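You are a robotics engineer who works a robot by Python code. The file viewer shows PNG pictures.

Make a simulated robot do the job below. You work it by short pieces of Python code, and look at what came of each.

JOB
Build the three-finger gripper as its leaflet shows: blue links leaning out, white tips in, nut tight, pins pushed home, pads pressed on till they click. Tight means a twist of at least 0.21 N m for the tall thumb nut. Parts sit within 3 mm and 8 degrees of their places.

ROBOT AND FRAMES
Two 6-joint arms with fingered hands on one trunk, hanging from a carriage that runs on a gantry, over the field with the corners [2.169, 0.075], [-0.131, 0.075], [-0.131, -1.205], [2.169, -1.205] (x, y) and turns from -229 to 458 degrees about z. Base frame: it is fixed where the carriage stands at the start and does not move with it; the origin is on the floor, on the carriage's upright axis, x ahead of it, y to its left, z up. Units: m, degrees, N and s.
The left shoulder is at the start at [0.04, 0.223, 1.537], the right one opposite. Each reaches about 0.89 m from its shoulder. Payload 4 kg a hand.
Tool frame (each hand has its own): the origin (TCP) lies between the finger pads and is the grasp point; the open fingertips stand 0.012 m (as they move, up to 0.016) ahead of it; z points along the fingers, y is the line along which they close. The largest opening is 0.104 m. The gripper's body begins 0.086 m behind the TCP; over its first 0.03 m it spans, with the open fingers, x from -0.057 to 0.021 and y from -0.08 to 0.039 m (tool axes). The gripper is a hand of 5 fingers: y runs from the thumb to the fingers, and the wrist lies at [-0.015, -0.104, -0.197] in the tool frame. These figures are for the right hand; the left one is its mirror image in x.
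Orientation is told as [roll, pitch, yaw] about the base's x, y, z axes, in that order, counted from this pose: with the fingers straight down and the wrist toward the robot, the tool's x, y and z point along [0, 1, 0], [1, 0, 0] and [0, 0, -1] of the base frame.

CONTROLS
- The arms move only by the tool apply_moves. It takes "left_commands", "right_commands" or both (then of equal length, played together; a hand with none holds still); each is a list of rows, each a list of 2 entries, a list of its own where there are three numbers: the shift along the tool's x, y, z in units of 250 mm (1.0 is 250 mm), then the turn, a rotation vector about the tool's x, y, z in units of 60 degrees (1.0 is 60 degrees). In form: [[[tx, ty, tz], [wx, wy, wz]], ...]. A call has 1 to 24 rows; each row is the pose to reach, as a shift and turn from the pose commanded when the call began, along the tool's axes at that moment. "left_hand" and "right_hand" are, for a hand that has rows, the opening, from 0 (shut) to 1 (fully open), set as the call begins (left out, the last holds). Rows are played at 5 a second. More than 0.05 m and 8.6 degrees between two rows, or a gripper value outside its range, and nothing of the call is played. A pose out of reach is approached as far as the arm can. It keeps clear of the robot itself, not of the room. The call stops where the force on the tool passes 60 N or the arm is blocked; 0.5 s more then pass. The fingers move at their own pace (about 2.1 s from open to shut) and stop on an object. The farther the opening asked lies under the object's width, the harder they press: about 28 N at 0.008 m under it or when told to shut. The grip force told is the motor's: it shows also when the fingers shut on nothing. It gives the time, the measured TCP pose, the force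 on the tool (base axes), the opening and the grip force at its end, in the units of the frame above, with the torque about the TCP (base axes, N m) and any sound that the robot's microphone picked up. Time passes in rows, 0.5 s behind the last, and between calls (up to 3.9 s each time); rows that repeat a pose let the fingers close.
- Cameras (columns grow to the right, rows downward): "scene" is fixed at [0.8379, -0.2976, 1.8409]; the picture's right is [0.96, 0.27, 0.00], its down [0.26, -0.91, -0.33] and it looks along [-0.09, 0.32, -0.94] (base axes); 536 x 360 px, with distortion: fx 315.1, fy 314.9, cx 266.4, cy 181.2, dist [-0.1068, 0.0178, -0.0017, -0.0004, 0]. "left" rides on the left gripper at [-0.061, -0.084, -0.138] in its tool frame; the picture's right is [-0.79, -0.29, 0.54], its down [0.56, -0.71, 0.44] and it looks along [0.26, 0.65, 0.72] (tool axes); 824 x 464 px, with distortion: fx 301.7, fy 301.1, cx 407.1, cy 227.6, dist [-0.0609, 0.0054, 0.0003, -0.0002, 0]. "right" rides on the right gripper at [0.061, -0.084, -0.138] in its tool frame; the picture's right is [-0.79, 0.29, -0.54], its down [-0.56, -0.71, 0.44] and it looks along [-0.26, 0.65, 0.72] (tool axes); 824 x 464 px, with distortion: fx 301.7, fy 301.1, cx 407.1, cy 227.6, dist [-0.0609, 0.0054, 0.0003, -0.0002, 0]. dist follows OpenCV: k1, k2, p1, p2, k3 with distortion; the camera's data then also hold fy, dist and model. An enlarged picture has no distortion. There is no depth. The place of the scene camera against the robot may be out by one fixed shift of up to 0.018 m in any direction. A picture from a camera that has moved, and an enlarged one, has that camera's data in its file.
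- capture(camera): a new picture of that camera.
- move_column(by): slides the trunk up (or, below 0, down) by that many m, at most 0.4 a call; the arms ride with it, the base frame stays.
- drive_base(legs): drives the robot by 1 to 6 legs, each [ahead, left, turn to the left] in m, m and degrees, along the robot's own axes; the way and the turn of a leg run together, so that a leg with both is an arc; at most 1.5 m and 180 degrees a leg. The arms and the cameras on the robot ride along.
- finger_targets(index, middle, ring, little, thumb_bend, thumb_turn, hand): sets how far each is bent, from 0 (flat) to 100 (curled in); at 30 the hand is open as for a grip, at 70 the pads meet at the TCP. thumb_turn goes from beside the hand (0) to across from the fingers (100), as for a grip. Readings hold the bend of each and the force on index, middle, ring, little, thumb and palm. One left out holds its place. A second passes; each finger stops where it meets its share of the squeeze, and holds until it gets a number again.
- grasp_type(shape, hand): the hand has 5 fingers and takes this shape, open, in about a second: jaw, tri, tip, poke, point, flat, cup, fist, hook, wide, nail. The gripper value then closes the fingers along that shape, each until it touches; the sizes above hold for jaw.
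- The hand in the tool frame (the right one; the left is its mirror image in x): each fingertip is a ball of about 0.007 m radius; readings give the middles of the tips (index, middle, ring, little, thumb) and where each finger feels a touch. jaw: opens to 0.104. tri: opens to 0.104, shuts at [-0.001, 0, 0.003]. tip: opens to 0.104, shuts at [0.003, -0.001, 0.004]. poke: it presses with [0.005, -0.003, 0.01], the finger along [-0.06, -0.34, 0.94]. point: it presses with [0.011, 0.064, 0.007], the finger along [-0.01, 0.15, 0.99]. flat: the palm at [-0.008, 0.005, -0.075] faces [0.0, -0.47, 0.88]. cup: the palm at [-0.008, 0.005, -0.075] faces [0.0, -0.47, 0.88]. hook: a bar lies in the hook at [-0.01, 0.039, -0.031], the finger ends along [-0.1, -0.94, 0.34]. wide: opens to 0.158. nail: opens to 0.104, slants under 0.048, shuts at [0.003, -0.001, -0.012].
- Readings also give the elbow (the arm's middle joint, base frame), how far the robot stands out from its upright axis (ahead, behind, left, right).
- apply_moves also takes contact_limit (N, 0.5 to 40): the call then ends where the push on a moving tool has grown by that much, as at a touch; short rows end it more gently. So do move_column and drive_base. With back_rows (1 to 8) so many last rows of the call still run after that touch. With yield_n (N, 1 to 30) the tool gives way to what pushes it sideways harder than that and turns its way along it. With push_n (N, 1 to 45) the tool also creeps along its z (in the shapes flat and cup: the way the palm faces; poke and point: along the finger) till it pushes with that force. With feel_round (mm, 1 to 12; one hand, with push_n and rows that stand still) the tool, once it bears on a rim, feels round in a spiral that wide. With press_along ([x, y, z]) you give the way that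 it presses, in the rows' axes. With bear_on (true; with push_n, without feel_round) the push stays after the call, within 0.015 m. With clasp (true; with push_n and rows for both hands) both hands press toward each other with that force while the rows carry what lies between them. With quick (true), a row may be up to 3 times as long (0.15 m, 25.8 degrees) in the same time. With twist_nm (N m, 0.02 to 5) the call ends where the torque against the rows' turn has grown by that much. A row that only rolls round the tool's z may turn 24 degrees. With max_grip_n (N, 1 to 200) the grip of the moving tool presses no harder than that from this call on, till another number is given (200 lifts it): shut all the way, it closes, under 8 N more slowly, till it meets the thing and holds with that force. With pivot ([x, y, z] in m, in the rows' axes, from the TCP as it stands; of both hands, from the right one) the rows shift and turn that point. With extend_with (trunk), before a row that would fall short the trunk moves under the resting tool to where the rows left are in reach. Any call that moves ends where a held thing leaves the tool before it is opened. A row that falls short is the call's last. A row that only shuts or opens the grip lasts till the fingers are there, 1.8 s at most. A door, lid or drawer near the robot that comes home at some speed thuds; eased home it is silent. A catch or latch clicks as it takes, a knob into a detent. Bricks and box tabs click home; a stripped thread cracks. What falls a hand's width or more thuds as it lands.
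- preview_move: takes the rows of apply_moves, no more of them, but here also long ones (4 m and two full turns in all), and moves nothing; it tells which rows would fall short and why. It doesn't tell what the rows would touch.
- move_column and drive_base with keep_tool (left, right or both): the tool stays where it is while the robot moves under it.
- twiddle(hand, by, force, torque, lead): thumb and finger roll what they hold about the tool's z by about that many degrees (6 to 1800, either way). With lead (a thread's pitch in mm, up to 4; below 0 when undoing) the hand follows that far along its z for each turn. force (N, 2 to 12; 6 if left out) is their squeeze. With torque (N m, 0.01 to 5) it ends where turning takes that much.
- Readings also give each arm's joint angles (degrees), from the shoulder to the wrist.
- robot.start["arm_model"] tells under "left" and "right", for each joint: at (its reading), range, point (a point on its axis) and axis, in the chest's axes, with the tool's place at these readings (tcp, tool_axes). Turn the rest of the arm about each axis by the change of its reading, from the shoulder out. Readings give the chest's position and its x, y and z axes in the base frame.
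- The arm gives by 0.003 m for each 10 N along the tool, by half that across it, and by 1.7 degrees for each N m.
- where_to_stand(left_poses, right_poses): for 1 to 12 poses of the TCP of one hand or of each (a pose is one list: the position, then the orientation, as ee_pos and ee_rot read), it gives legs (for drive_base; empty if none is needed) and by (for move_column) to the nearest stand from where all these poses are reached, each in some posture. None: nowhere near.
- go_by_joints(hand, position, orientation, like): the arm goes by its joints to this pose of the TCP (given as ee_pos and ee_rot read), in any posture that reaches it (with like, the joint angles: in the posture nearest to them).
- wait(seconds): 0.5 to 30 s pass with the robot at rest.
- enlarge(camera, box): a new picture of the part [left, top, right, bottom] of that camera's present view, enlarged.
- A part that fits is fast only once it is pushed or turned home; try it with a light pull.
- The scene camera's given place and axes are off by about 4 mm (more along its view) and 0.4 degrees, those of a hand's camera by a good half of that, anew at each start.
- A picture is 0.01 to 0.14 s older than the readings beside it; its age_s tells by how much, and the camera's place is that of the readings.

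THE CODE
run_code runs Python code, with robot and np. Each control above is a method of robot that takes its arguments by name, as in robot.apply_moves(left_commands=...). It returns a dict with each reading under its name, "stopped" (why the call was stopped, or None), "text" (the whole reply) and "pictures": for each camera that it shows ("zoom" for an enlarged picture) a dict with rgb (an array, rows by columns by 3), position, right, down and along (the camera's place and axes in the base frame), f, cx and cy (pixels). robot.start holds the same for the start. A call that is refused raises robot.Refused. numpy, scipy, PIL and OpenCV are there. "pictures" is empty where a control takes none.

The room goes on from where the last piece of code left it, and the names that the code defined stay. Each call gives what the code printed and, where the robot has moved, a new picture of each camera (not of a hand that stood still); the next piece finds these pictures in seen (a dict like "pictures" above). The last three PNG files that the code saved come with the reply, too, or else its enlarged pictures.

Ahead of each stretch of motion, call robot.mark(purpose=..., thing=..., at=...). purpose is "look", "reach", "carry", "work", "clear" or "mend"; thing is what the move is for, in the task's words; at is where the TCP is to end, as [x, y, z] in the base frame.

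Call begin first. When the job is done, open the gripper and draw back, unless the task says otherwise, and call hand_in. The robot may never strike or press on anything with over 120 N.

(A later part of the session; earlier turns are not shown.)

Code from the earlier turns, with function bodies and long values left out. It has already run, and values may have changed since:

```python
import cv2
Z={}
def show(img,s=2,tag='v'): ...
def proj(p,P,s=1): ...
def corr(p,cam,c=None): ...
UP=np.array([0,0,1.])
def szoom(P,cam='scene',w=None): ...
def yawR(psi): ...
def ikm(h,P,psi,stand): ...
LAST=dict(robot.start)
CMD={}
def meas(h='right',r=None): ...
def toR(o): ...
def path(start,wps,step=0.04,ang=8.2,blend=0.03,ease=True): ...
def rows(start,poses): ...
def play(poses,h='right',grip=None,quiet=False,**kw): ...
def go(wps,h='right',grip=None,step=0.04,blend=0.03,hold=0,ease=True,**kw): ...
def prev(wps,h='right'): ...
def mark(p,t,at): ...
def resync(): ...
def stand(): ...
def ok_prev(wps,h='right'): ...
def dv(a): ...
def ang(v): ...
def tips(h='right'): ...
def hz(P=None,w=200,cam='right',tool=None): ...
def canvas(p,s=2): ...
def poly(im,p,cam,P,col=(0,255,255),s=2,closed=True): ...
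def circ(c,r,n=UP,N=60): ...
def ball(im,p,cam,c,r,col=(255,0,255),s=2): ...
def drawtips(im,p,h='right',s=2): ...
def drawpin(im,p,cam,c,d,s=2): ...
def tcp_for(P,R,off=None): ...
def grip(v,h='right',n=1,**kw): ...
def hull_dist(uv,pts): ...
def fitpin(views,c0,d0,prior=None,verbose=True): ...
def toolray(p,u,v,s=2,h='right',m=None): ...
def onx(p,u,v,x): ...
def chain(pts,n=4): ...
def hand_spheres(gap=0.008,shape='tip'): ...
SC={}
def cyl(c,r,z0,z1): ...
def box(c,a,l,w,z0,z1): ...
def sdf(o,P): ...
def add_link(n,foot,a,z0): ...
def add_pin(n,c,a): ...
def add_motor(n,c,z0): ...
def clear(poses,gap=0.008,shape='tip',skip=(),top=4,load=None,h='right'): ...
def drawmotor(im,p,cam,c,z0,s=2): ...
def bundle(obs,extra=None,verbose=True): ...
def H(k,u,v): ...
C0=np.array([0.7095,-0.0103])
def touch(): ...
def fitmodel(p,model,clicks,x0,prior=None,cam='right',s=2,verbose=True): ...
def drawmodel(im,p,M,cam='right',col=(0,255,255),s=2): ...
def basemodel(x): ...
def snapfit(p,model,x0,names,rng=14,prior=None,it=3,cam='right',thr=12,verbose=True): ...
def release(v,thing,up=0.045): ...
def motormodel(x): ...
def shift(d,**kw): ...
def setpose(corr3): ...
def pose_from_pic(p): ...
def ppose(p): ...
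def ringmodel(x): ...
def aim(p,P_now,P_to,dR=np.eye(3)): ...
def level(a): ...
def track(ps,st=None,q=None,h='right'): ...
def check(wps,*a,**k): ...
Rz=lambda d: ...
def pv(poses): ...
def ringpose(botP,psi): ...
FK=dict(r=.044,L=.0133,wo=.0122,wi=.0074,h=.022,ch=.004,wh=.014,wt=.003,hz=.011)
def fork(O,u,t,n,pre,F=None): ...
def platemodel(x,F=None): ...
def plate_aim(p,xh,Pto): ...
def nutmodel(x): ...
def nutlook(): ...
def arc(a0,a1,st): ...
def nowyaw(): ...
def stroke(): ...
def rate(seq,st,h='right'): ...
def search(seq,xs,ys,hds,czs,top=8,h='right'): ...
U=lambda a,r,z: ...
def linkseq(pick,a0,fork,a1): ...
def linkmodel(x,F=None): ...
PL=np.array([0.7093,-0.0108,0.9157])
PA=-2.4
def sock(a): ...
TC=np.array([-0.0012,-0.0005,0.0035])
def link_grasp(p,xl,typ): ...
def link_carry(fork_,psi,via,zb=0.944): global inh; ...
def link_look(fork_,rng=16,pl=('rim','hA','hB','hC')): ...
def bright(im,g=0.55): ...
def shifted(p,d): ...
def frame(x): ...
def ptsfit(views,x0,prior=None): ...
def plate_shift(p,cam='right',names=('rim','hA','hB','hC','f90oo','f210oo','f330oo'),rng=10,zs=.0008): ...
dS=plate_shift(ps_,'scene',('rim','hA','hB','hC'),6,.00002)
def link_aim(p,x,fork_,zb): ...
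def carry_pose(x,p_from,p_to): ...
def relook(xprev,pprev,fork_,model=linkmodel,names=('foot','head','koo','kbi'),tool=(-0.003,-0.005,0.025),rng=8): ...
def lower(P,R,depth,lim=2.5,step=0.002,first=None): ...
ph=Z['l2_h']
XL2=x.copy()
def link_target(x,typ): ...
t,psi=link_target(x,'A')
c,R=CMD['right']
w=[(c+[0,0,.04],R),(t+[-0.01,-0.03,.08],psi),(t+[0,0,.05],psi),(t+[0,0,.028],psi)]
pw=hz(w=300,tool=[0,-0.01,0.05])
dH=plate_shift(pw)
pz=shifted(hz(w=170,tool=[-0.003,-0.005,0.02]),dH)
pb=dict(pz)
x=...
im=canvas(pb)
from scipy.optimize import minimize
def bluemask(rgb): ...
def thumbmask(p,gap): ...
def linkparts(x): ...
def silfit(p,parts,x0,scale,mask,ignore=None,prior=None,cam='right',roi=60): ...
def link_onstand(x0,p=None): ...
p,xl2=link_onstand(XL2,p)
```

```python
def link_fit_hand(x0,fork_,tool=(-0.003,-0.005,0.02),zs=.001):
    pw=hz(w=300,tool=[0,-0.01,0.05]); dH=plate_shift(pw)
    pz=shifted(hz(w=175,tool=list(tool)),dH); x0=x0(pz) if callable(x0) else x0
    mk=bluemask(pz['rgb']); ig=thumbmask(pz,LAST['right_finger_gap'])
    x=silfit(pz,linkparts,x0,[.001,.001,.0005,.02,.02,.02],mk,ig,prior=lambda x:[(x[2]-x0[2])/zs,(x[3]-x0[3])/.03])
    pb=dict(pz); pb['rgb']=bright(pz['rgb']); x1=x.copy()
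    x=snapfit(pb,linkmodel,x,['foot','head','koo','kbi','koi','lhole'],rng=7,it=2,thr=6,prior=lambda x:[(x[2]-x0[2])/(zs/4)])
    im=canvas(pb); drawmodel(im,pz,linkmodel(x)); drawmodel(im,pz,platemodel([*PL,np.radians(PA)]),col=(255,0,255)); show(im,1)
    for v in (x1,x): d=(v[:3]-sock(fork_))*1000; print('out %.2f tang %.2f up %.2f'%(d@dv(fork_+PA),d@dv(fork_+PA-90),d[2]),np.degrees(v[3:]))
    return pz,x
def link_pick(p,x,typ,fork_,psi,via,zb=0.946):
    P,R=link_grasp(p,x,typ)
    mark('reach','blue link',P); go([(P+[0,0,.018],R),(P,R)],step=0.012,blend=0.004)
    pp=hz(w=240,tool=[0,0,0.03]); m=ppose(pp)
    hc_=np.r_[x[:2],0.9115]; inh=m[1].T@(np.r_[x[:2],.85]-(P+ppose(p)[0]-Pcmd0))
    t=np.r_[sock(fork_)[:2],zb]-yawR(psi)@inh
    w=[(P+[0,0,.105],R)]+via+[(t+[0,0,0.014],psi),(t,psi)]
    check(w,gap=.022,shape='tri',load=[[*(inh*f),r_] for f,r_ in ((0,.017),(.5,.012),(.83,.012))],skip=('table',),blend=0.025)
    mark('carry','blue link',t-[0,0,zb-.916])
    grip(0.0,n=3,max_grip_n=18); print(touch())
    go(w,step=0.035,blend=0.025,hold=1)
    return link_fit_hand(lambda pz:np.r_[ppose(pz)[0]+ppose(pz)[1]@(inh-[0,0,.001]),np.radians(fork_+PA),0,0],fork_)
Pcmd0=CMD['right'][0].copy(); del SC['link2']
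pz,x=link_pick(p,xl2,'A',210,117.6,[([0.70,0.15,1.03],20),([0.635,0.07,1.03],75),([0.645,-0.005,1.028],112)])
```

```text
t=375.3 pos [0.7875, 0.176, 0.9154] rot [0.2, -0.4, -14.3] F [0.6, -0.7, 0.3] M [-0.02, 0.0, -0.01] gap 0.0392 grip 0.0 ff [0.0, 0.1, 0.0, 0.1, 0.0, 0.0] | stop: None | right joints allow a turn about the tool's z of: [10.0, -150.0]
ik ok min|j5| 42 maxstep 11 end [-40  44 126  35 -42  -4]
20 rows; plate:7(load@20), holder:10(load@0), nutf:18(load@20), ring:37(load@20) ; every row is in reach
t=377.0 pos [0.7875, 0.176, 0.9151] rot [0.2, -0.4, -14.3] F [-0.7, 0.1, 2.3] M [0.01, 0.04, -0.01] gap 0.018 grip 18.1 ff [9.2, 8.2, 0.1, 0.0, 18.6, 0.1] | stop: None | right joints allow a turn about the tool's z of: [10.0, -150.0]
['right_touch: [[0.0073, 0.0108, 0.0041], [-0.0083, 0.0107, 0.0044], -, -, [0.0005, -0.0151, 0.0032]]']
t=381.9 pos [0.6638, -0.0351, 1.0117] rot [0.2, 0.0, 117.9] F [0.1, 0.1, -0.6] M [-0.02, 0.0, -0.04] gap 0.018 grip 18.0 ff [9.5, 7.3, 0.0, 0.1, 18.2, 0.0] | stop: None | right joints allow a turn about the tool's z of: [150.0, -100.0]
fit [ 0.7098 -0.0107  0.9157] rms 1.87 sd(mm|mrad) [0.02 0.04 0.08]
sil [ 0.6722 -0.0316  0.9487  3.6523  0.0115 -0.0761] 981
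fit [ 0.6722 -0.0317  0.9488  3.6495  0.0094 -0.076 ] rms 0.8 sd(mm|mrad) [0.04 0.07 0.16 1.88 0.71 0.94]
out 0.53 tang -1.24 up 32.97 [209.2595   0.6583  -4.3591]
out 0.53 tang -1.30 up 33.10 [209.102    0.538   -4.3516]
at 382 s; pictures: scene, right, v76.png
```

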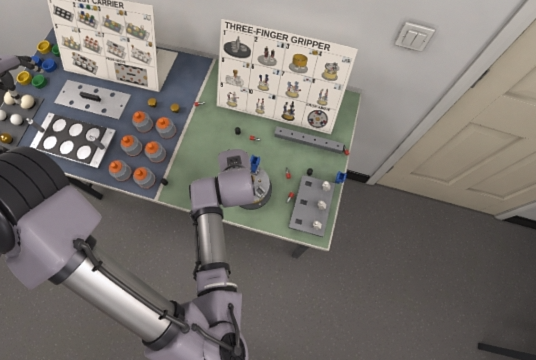

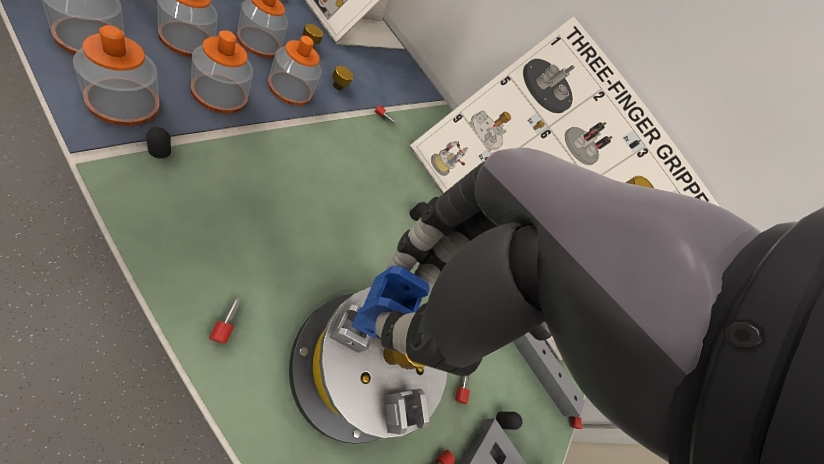

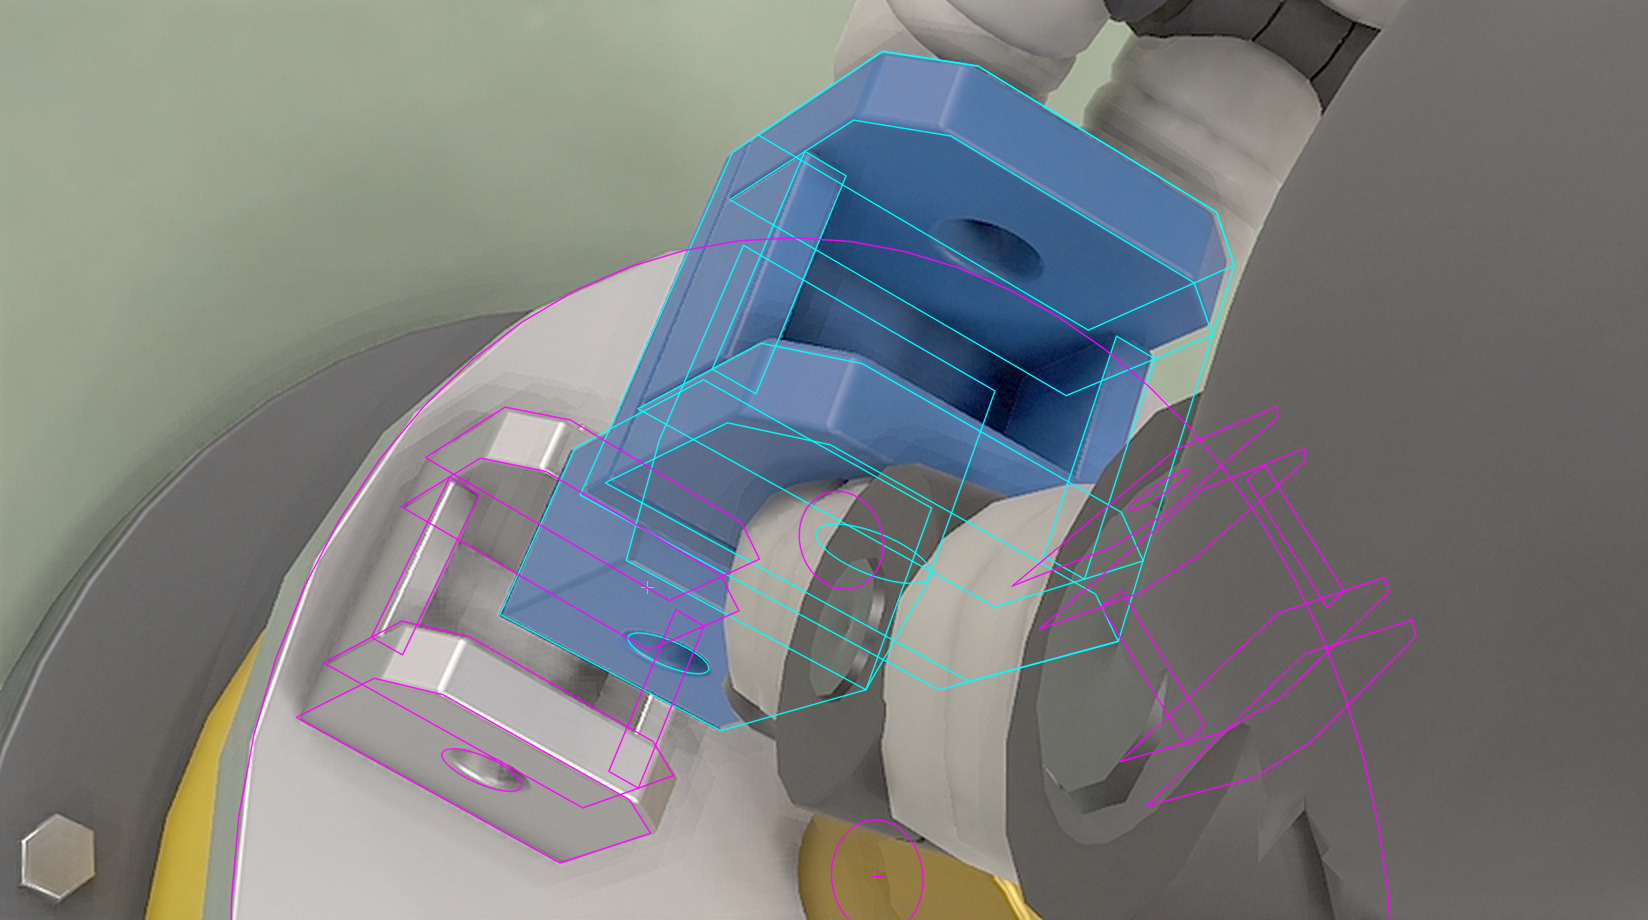

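```python
def stage(pz,x,fork_,zb,lim=None,bias=(0,0)):
    P,R=link_aim(pz,x,fork_,zb); P=P+bias[0]*dv(fork_+PA)+bias[1]*dv(fork_+PA-90)
    if lim: 
        c=CMD['right'][0]; ps=[(np.r_[P[:2],c[2]],R)]; ps+=path(ps[0],[(P,R)],step=0.002,ease=False); ps+=[ps[-1]]; r=play(ps,contact_limit=lim)
    else: r=go([(P,R)],step=0.004,hold=1)
    return r
stage(pz,x,210,0.9405)
pz,x=link_fit_hand(lambda q:carry_pose(x,pz,q),210,zs=.0006)
```

```text
t=383.2 pos [0.6635, -0.0284, 1.0032] rot [1.6, 4.2, 116.5] F [0.5, 0.1, 0.0] M [-0.02, 0.0, -0.02] gap 0.017 grip 17.9 ff [10.1, 6.5, 0.0, 0.0, 18.3, 0.0] | stop: None | right joints allow a turn about the tool's z of: [140.0, -90.0]
fit [ 0.7101 -0.0111  0.9154] rms 1.91 sd(mm|mrad) [0.03 0.03 0.08]
sil [ 0.6733 -0.0303  0.9402 -2.6909 -0.0288 -0.0048] 2278
fit [ 0.6732 -0.0303  0.9403 -2.7008 -0.0294 -0.0048] rms 0.79 sd(mm|mrad) [0.04 0.05 0.11 1.74 0.71 0.79]
out -1.01 tang -0.61 up 24.50 [-154.176    -1.6512   -0.2724]
out -0.98 tang -0.59 up 24.56 [-154.7428   -1.6854   -0.2732]
at 383 s; pictures: scene, right, v77.png
```

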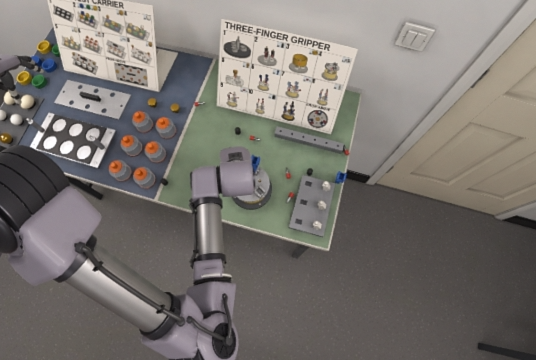

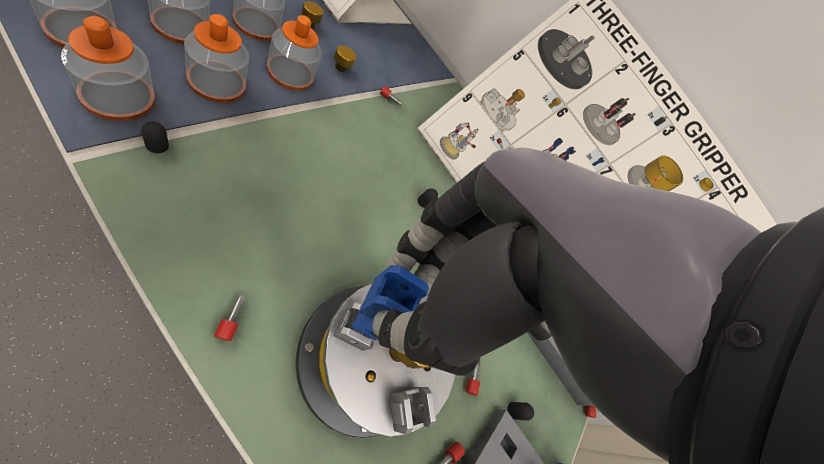

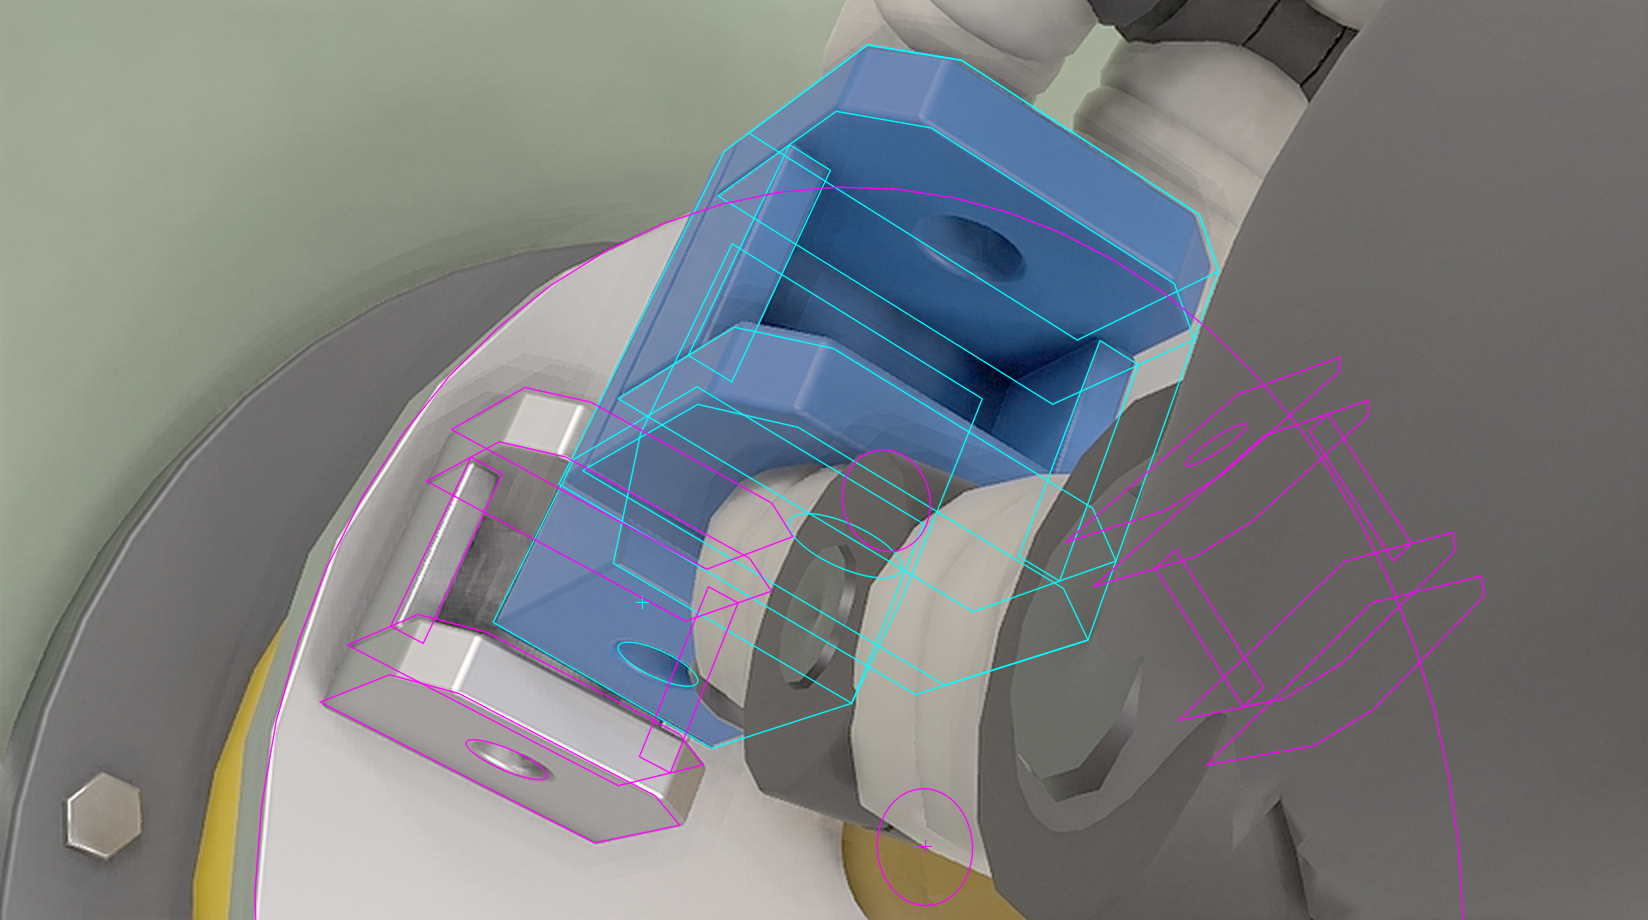

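```python
r=stage(pz,x,210,PL[2]+0.0135,lim=2.5)
pz,x=link_fit_hand(lambda q:carry_pose(x,pz,q),210,zs=.0006)
```

```text
t=385.0 pos [0.6644, -0.0284, 0.9912] rot [3.2, 3.3, 118.8] F [0.5, -1.1, 0.3] M [-0.03, -0.01, 0.0] gap 0.017 grip 18.1 ff [10.1, 6.5, 0.0, 0.1, 19.5, 0.1] | stop: None | right joints allow a turn about the tool's z of: [140.0, -90.0]
fit [ 0.7097 -0.0097  0.9157] rms 1.73 sd(mm|mrad) [0.03 0.03 0.08]
sil [ 0.6715 -0.028   0.9288 -2.6513  0.0157 -0.0359] 2038
fit [ 0.6717 -0.0282  0.9292 -2.6527  0.0119 -0.0337] rms 0.83 sd(mm|mrad) [0.04 0.06 0.14 1.79 0.74 0.92]
out -0.56 tang 2.28 up 13.11 [-151.9094    0.8991   -2.0566]
out -0.61 tang 1.98 up 13.49 [-151.987     0.6812   -1.9304]
at 385 s; pictures: scene, right, v78.png
```

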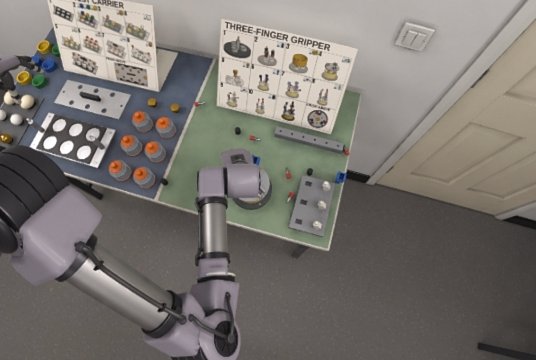

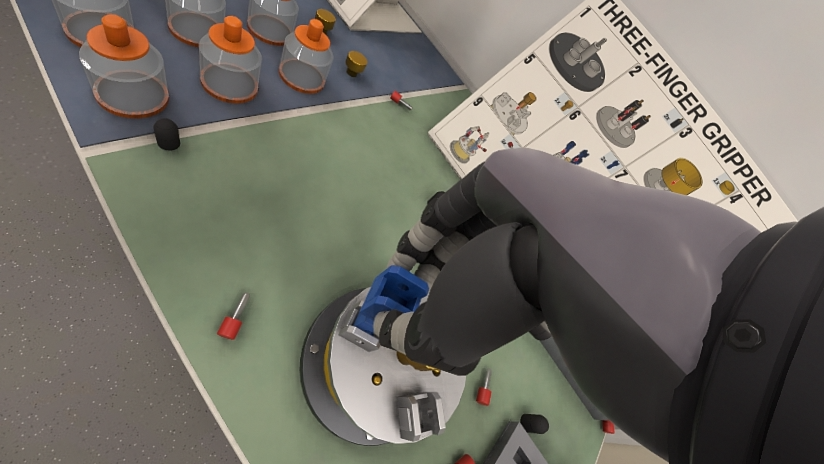

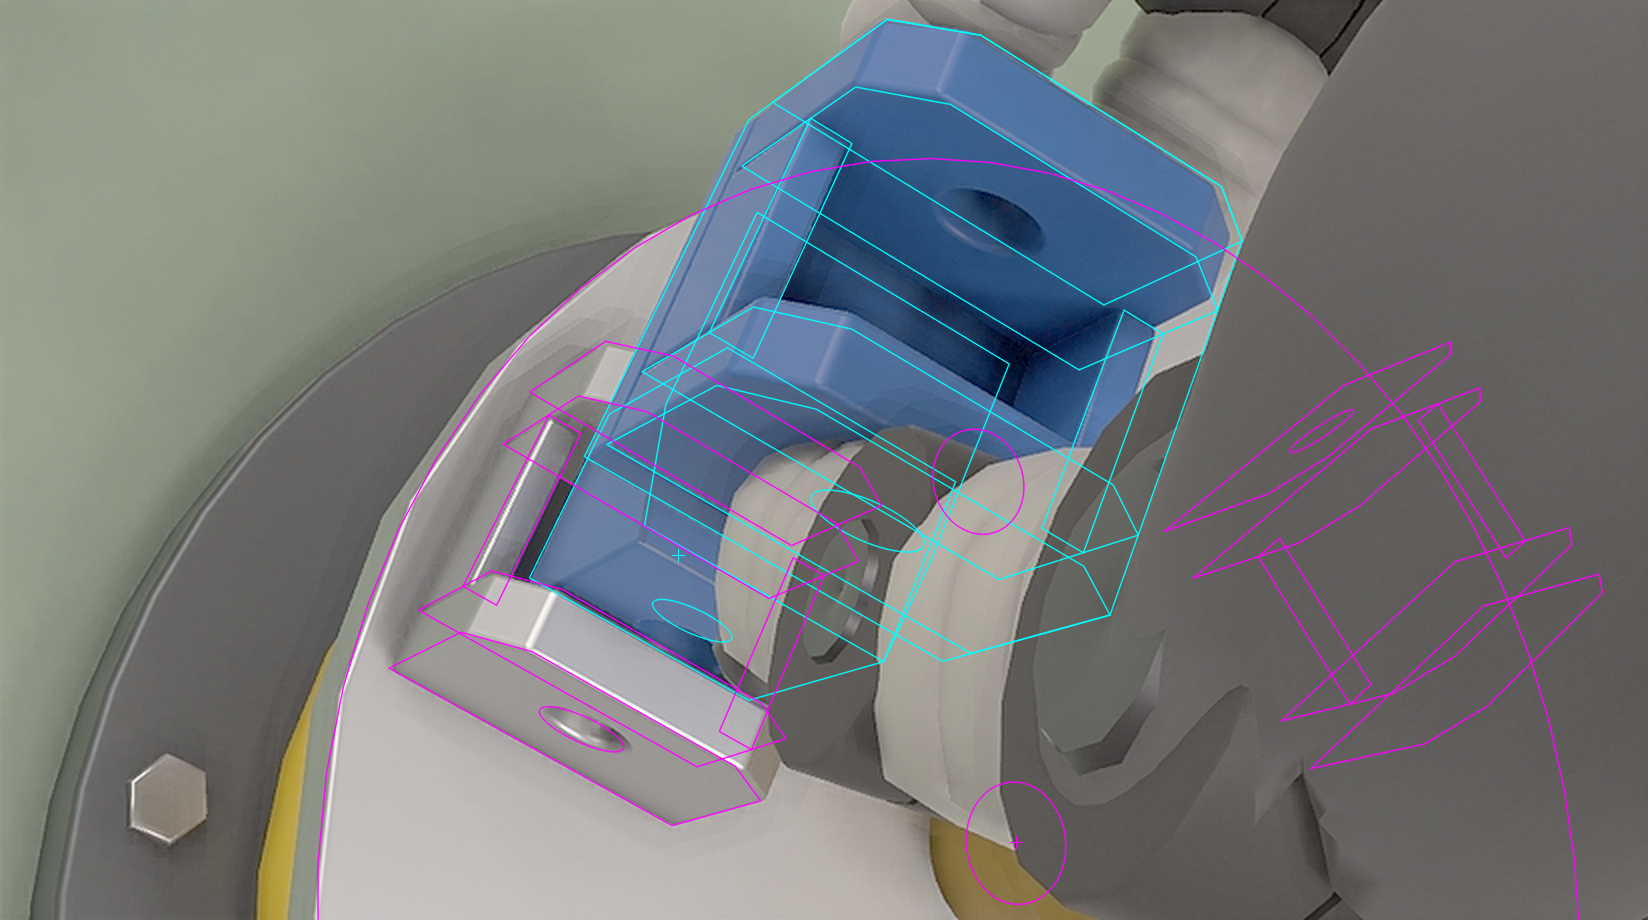

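```python
def finish(fork_,dout,up):
    c,R=CMD['right']; P=c+dout*dv(fork_+PA); z0=meas()[0][2]
    ps=[(P,R)]*2+[(P-[0,0,d],R) for d in (.001,.002,.003,.004,.0055,.007,.009,.011,.0125,.014,.015,.016,.017,.018)]
    play(ps,contact_limit=2.5); print('foot over floor',(up+meas()[0][2]-z0)*1000)
finish(210,0.0005,0.0135); show(bright(hz(P=sock(210)+0.02*UP,w=150)['rgb']),1.2)
```

```text
t=386.6 pos [0.6636, -0.0282, 0.9925] rot [3.2, 3.3, 118.7] F [0.9, -1.5, 1.4] M [-0.06, -0.05, -0.07] gap 0.0176 grip 18.1 ff [11.0, 6.3, 0.0, 0.1, 20.7, 0.0] | stop: stopped in row 5 (right hand): the force on the tool changed by as much as was asked; the commanded pose now lies on the row's line, as far along as the tool got | right joints allow a turn about the tool's z of: [140.0, -90.0] / stopped in row 5 (right hand): the force on the tool changed by as much as was asked; the commanded pose now lies on the row's line, as far along as the tool got
  ended 18.6 mm from aim
foot over floor 14.800000000000036
at 387 s; pictures: scene, v79.png
```

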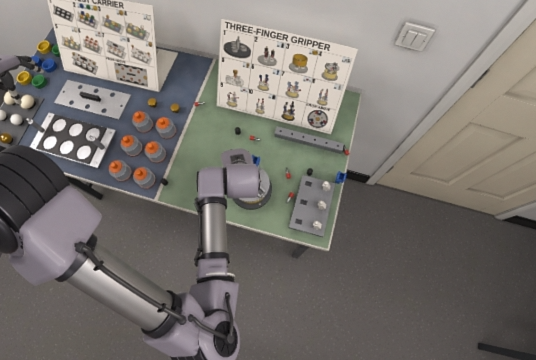

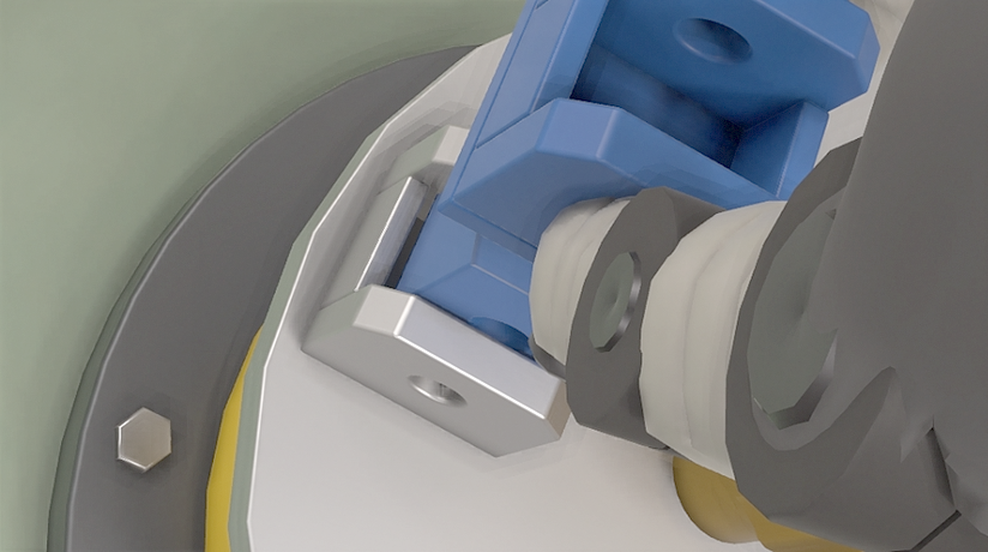

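```python
c,R=CMD['right']; d=0.0011*dv(210+PA)-0.0005*dv(210+PA-90)
go([(c+[0,0,.001],R),(c+d+[0,0,.001],R)],step=0.002,blend=0,ease=False,hold=1)
pg=hz(P=sock(210)+0.012*UP+0.008*dv(210),w=137); show(bright(pg['rgb'])[130:400,250:600],3.5); print(pg['f'])
```

```text
t=387.3 pos [0.6641, -0.0304, 0.9918] rot [3.2, 3.3, 118.7] F [1.4, 0.3, -1.5] M [-0.01, 0.01, -0.06] gap 0.0172 grip 18.0 ff [10.9, 5.9, 0.0, 0.0, 19.7, 0.1] | stop: None | right joints allow a turn about the tool's z of: [140.0, -90.0]
1738.6
at 387 s; pictures: scene, v80.png
```

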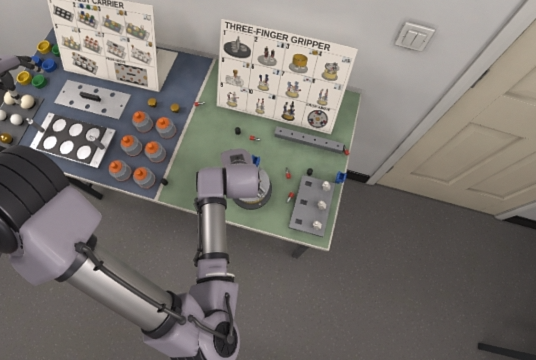

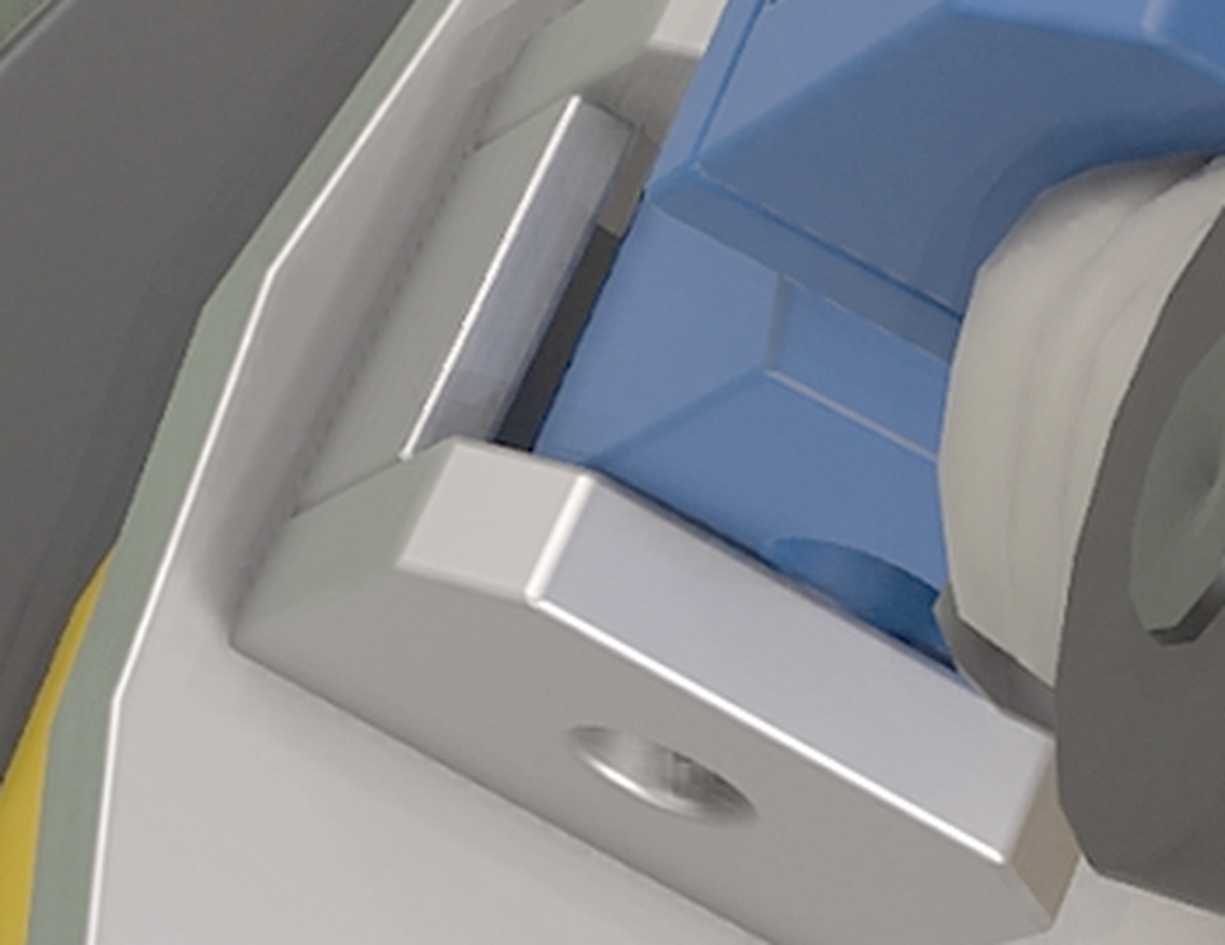

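```python
c,R=CMD['right']; foot=np.r_[sock(210)[:2],0.929]; dR=Rz(-1.3)
CMD0=CMD['right']; P=foot+dR@(c-foot)+0.0007*dv(210+PA); R=dR@R; z0=meas()[0][2]
ps=[(P,R)]*2+[(P-[0,0,d],R) for d in (.001,.002,.003,.004,.0055,.007,.009,.011,.0125,.014,.015,.016,.017,.018)]
play(ps,contact_limit=4); print('sank',(z0-meas()[0][2])*1000)
pg=hz(P=sock(210)+0.012*UP+0.008*dv(210),w=137); show(bright(pg['rgb'])[130:400,250:600],2.5)
```

```text
t=390.1 pos [0.6631, -0.0296, 0.9829] rot [3.1, 3.4, 117.6] F [0.6, -0.7, 1.5] M [-0.02, -0.05, 0.0] gap 0.017 grip 18.3 ff [10.8, 6.1, 0.1, 0.0, 20.4, 0.0] | stop: stopped in row 11 (right hand): the force on the tool changed by as much as was asked; the commanded pose now lies on the row's line, as far along as the tool got | right joints allow a turn about the tool's z of: [150.0, -90.0] / stopped in row 11 (right hand): the force on the tool changed by as much as was asked; the commanded pose now lies on the row's line, as far along as the tool got
  ended 7.5 mm from aim
sank 8.90000000000002
at 390 s; pictures: scene, right, v81.png
```

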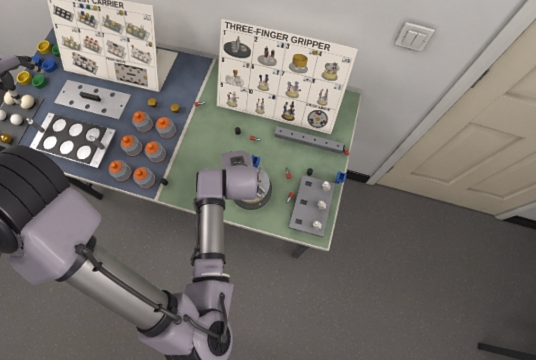

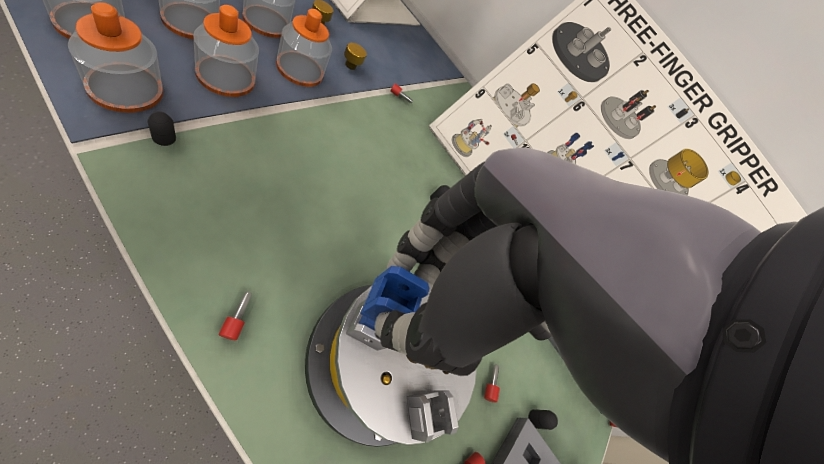

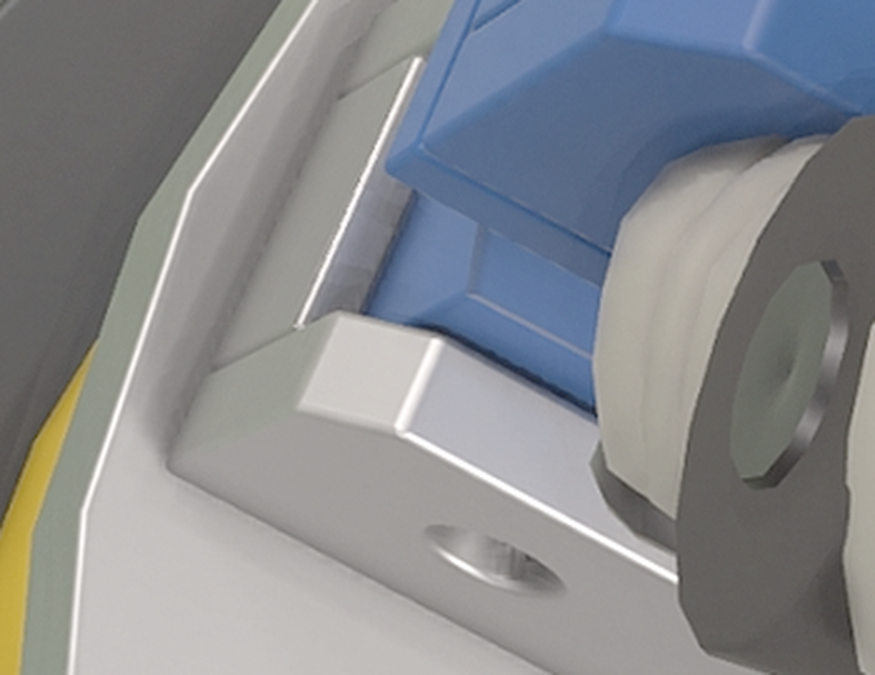

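```python
c,R=CMD['right']; z0=meas()[0][2]
play([(c-[0,0,d],R) for d in np.arange(1,9)*.001],contact_limit=5); print('sank',(z0-meas()[0][2])*1000)
def link_seated(fork_):
    pw=hz(w=300,tool=[0,-0.01,0.05]); dH=plate_shift(pw); pz=shifted(hz(w=170,tool=[-0.003,-0.005,0.02]),dH); pb=dict(pz); pb['rgb']=bright(pz['rgb'])
    x=snapfit(pb,linkmodel,[*sock(fork_),np.radians(fork_+PA),0,0],['head','koo','kbi','koi','khole'],rng=24,it=4,thr=6,prior=lambda x:list((x[:2]-sock(fork_)[:2])/.0001)+[(x[3]-np.radians(fork_+PA))/.01])
    print((x[:3]-sock(fork_))*1000,np.degrees(x[3:])); im=canvas(pb); drawmodel(im,pz,linkmodel(x)); show(im,.7); return x
release(0.38,'blue link'); link_seated(210)
```

```text
t=391.4 pos [0.6631, -0.0297, 0.9828] rot [3.1, 3.4, 117.6] F [0.8, -1.4, 1.6] M [0.01, -0.05, -0.02] gap 0.017 grip 18.1 ff [10.8, 6.1, 0.1, 0.1, 20.5, 0.0] | stop: stopped in row 4 (right hand): the force on the tool changed by as much as was asked; the commanded pose now lies on the row's line, as far along as the tool got | right joints allow a turn about the tool's z of: [150.0, -90.0] / stopped in row 4 (right hand): the force on the tool changed by as much as was asked; the commanded pose now lies on the row's line, as far along as the tool got
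  ended 7.9 mm from aim
sank 0.09999999999998899
t=393.1 pos [0.6629, -0.0296, 0.9825] rot [3.3, 3.3, 117.7] F [0.1, 0.5, 1.3] M [-0.01, 0.01, 0.01] gap 0.0404 grip 0.1 ff [0.0, 0.0, 0.0, 0.0, 0.0, 0.1] | stop: None | right joints allow a turn about the tool's z of: [150.0, -90.0]
fit [ 0.7085 -0.012   0.9196] rms 2.09 sd(mm|mrad) [0.04 0.05 0.11]
fit [ 0.6707 -0.0296  0.9121  3.6511  0.0284  0.0124] rms 1.38 sd(mm|mrad) [0.26 0.17 0.17 2.06 4.39 2.77]
[-1.3828  0.6559 -3.6311] [209.1935   1.6258   0.708 ]
at 393 s; pictures: scene, right, v82.png
```

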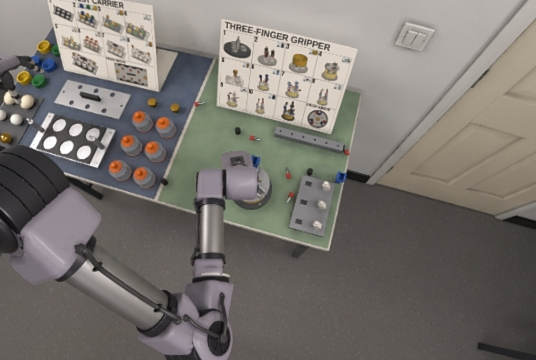

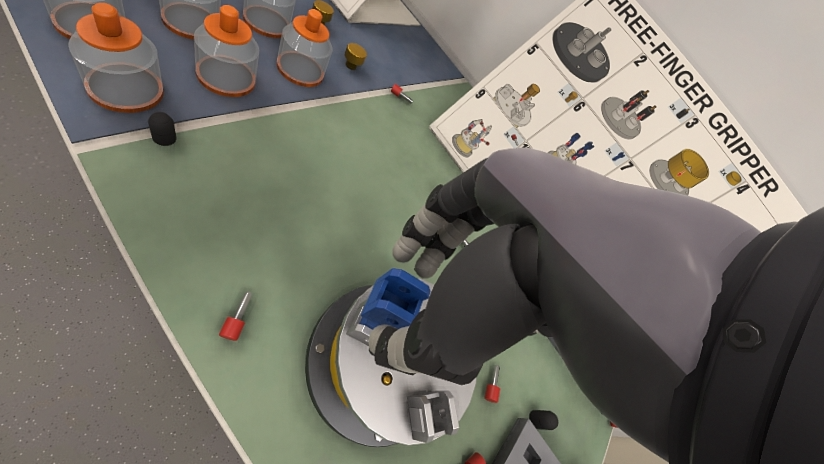

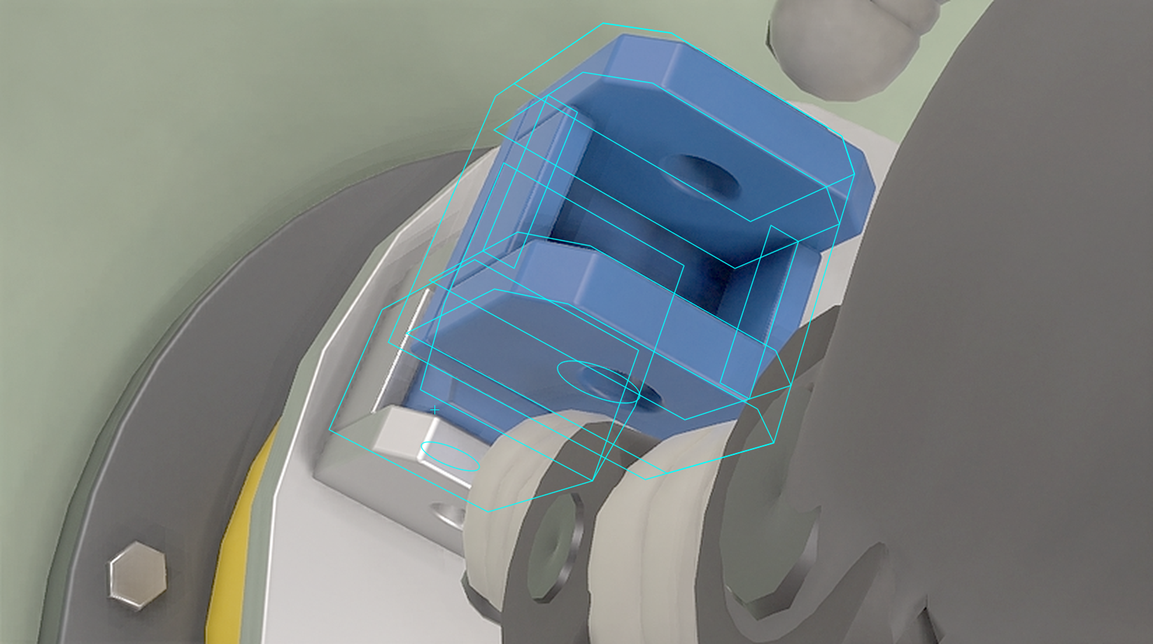

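```python
pz=hz(w=170,tool=[-0.003,-0.005,0.02]); k=1/0.7
sc=lambda L:[(a,(u*k,v*k)) for a,(u,v) in L]
Lf=sc([((13.2,-12.3,0),(314,476)),((13.2,-12.3,17.6),(374,441)),((13.2,-7.4,17.6),(394,405)),((8.8,-7.4,22),(437,416)),((8.8,-12.3,22),(416,456))])
xf=ptsfit([(pz,'right',Lf)],[*sock(210),np.radians(210+PA)],prior=lambda x:list((x[:3]-sock(210))/.0007)+[(x[3]-np.radians(210+PA))/.003])
Ll=sc([((21.2,-12.3,48),(409,349)),((21.2,-12.3,69.6),(506,292)),((21.2,-7.4,69.6),(533,238)),((16.8,-7.4,74),(595,249)),((16.8,-12.3,74),(572,305)),((21.2,12.3,69.6),(623,33)),((16.8,12.3,74),(685,41)),((16.8,7.4,74),(662,90)),((8,-12.3,63),(622,389)),((-5.2,7.4,69.6),(862,235)),((10,-7,25),(452,401))])
xl=ptsfit([(pz,'right',Ll)],[*xf,0,0],prior=lambda x:list((x[:2]-xf[:2])/.0003)+[x[4]/.02,x[5]/.02]); print((xl[:3]-xf[:3])*1000,np.degrees(xl[3:]),(xf[:3]-sock(210))*1000)
```

```text
fit [ 0.6733 -0.0286  0.9156  3.6229] rms 3.02 sd(mm|mrad) [0.13 0.28 0.68 3.  ]
fit [ 0.6738 -0.0284  0.9168  3.6221 -0.0096 -0.0184] rms 1.57 sd(mm|mrad) [0.2  0.23 0.52 4.48 2.94 3.71]
[0.5653 0.2358 1.1933] [207.5305  -0.551   -1.0551] [ 1.1889  1.6604 -0.0646]
at 393 s; pictures: 417_zoom.png
```

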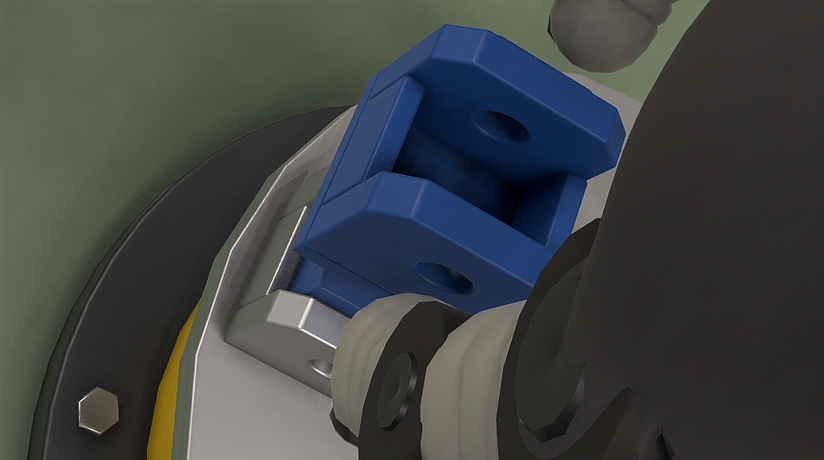

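```python
add_link('k210',sock(210),210+PA,.916)
XL3=np.array([0.978,0.0968,np.radians(267)]); t,psi=link_target(XL3,'B'); psi-=360; c,R=CMD['right']
w=[(c+[0,0,.05],R),([0.74,0.0,1.04],70),(t+[-0.03,-0.01,.085],psi+5),(t+[0,0,.055],psi),(t+[0,0,.028],psi)]
check(w+[(t,psi)],gap=.04,shape='tri',skip=('table',),blend=0.025)
mark('reach','blue link',t); go(w,blend=0.025,hold=1)
p,xl2=link_onstand(XL3)
Z['asm_s']=szoom([*C0,0.95]); im=canvas(Z['asm_s'])
for a in (90,210): drawmodel(im,shifted(Z['asm_s'],dS),{k:v for k,v in linkmodel([*sock(a),np.radians(a+PA)]).items() if k in('koo','kbo','khole')},'scene')
show(im,1.3)
```

```text
ik ok min|j5| 45 maxstep 15 end [ 20  28  40 -12 -58  90]
19 rows; k210:3(thumb@0), link3:6(thumb@18), tip1:23(thumb@19), k90:24(curled@0) ; every row is in reach
t=397.4 pos [0.9773, 0.0911, 0.9422] rot [-0.2, 0.0, -2.9] F [-0.2, 0.2, 0.3] M [0.01, -0.02, -0.01] gap 0.0402 grip 0.0 ff [0.1, 0.0, 0.0, 0.0, 0.1, 0.2] | stop: None | right joints allow a turn about the tool's z of: [20.0, -100.0]
sil [0.9751 0.0963 4.6601] 1201
fit [0.975  0.0965 4.6559] rms 1.1 sd(mm|mrad) [0.03 0.02 2.29]
at 397 s; pictures: scene, right, v83.png, v84.png
```

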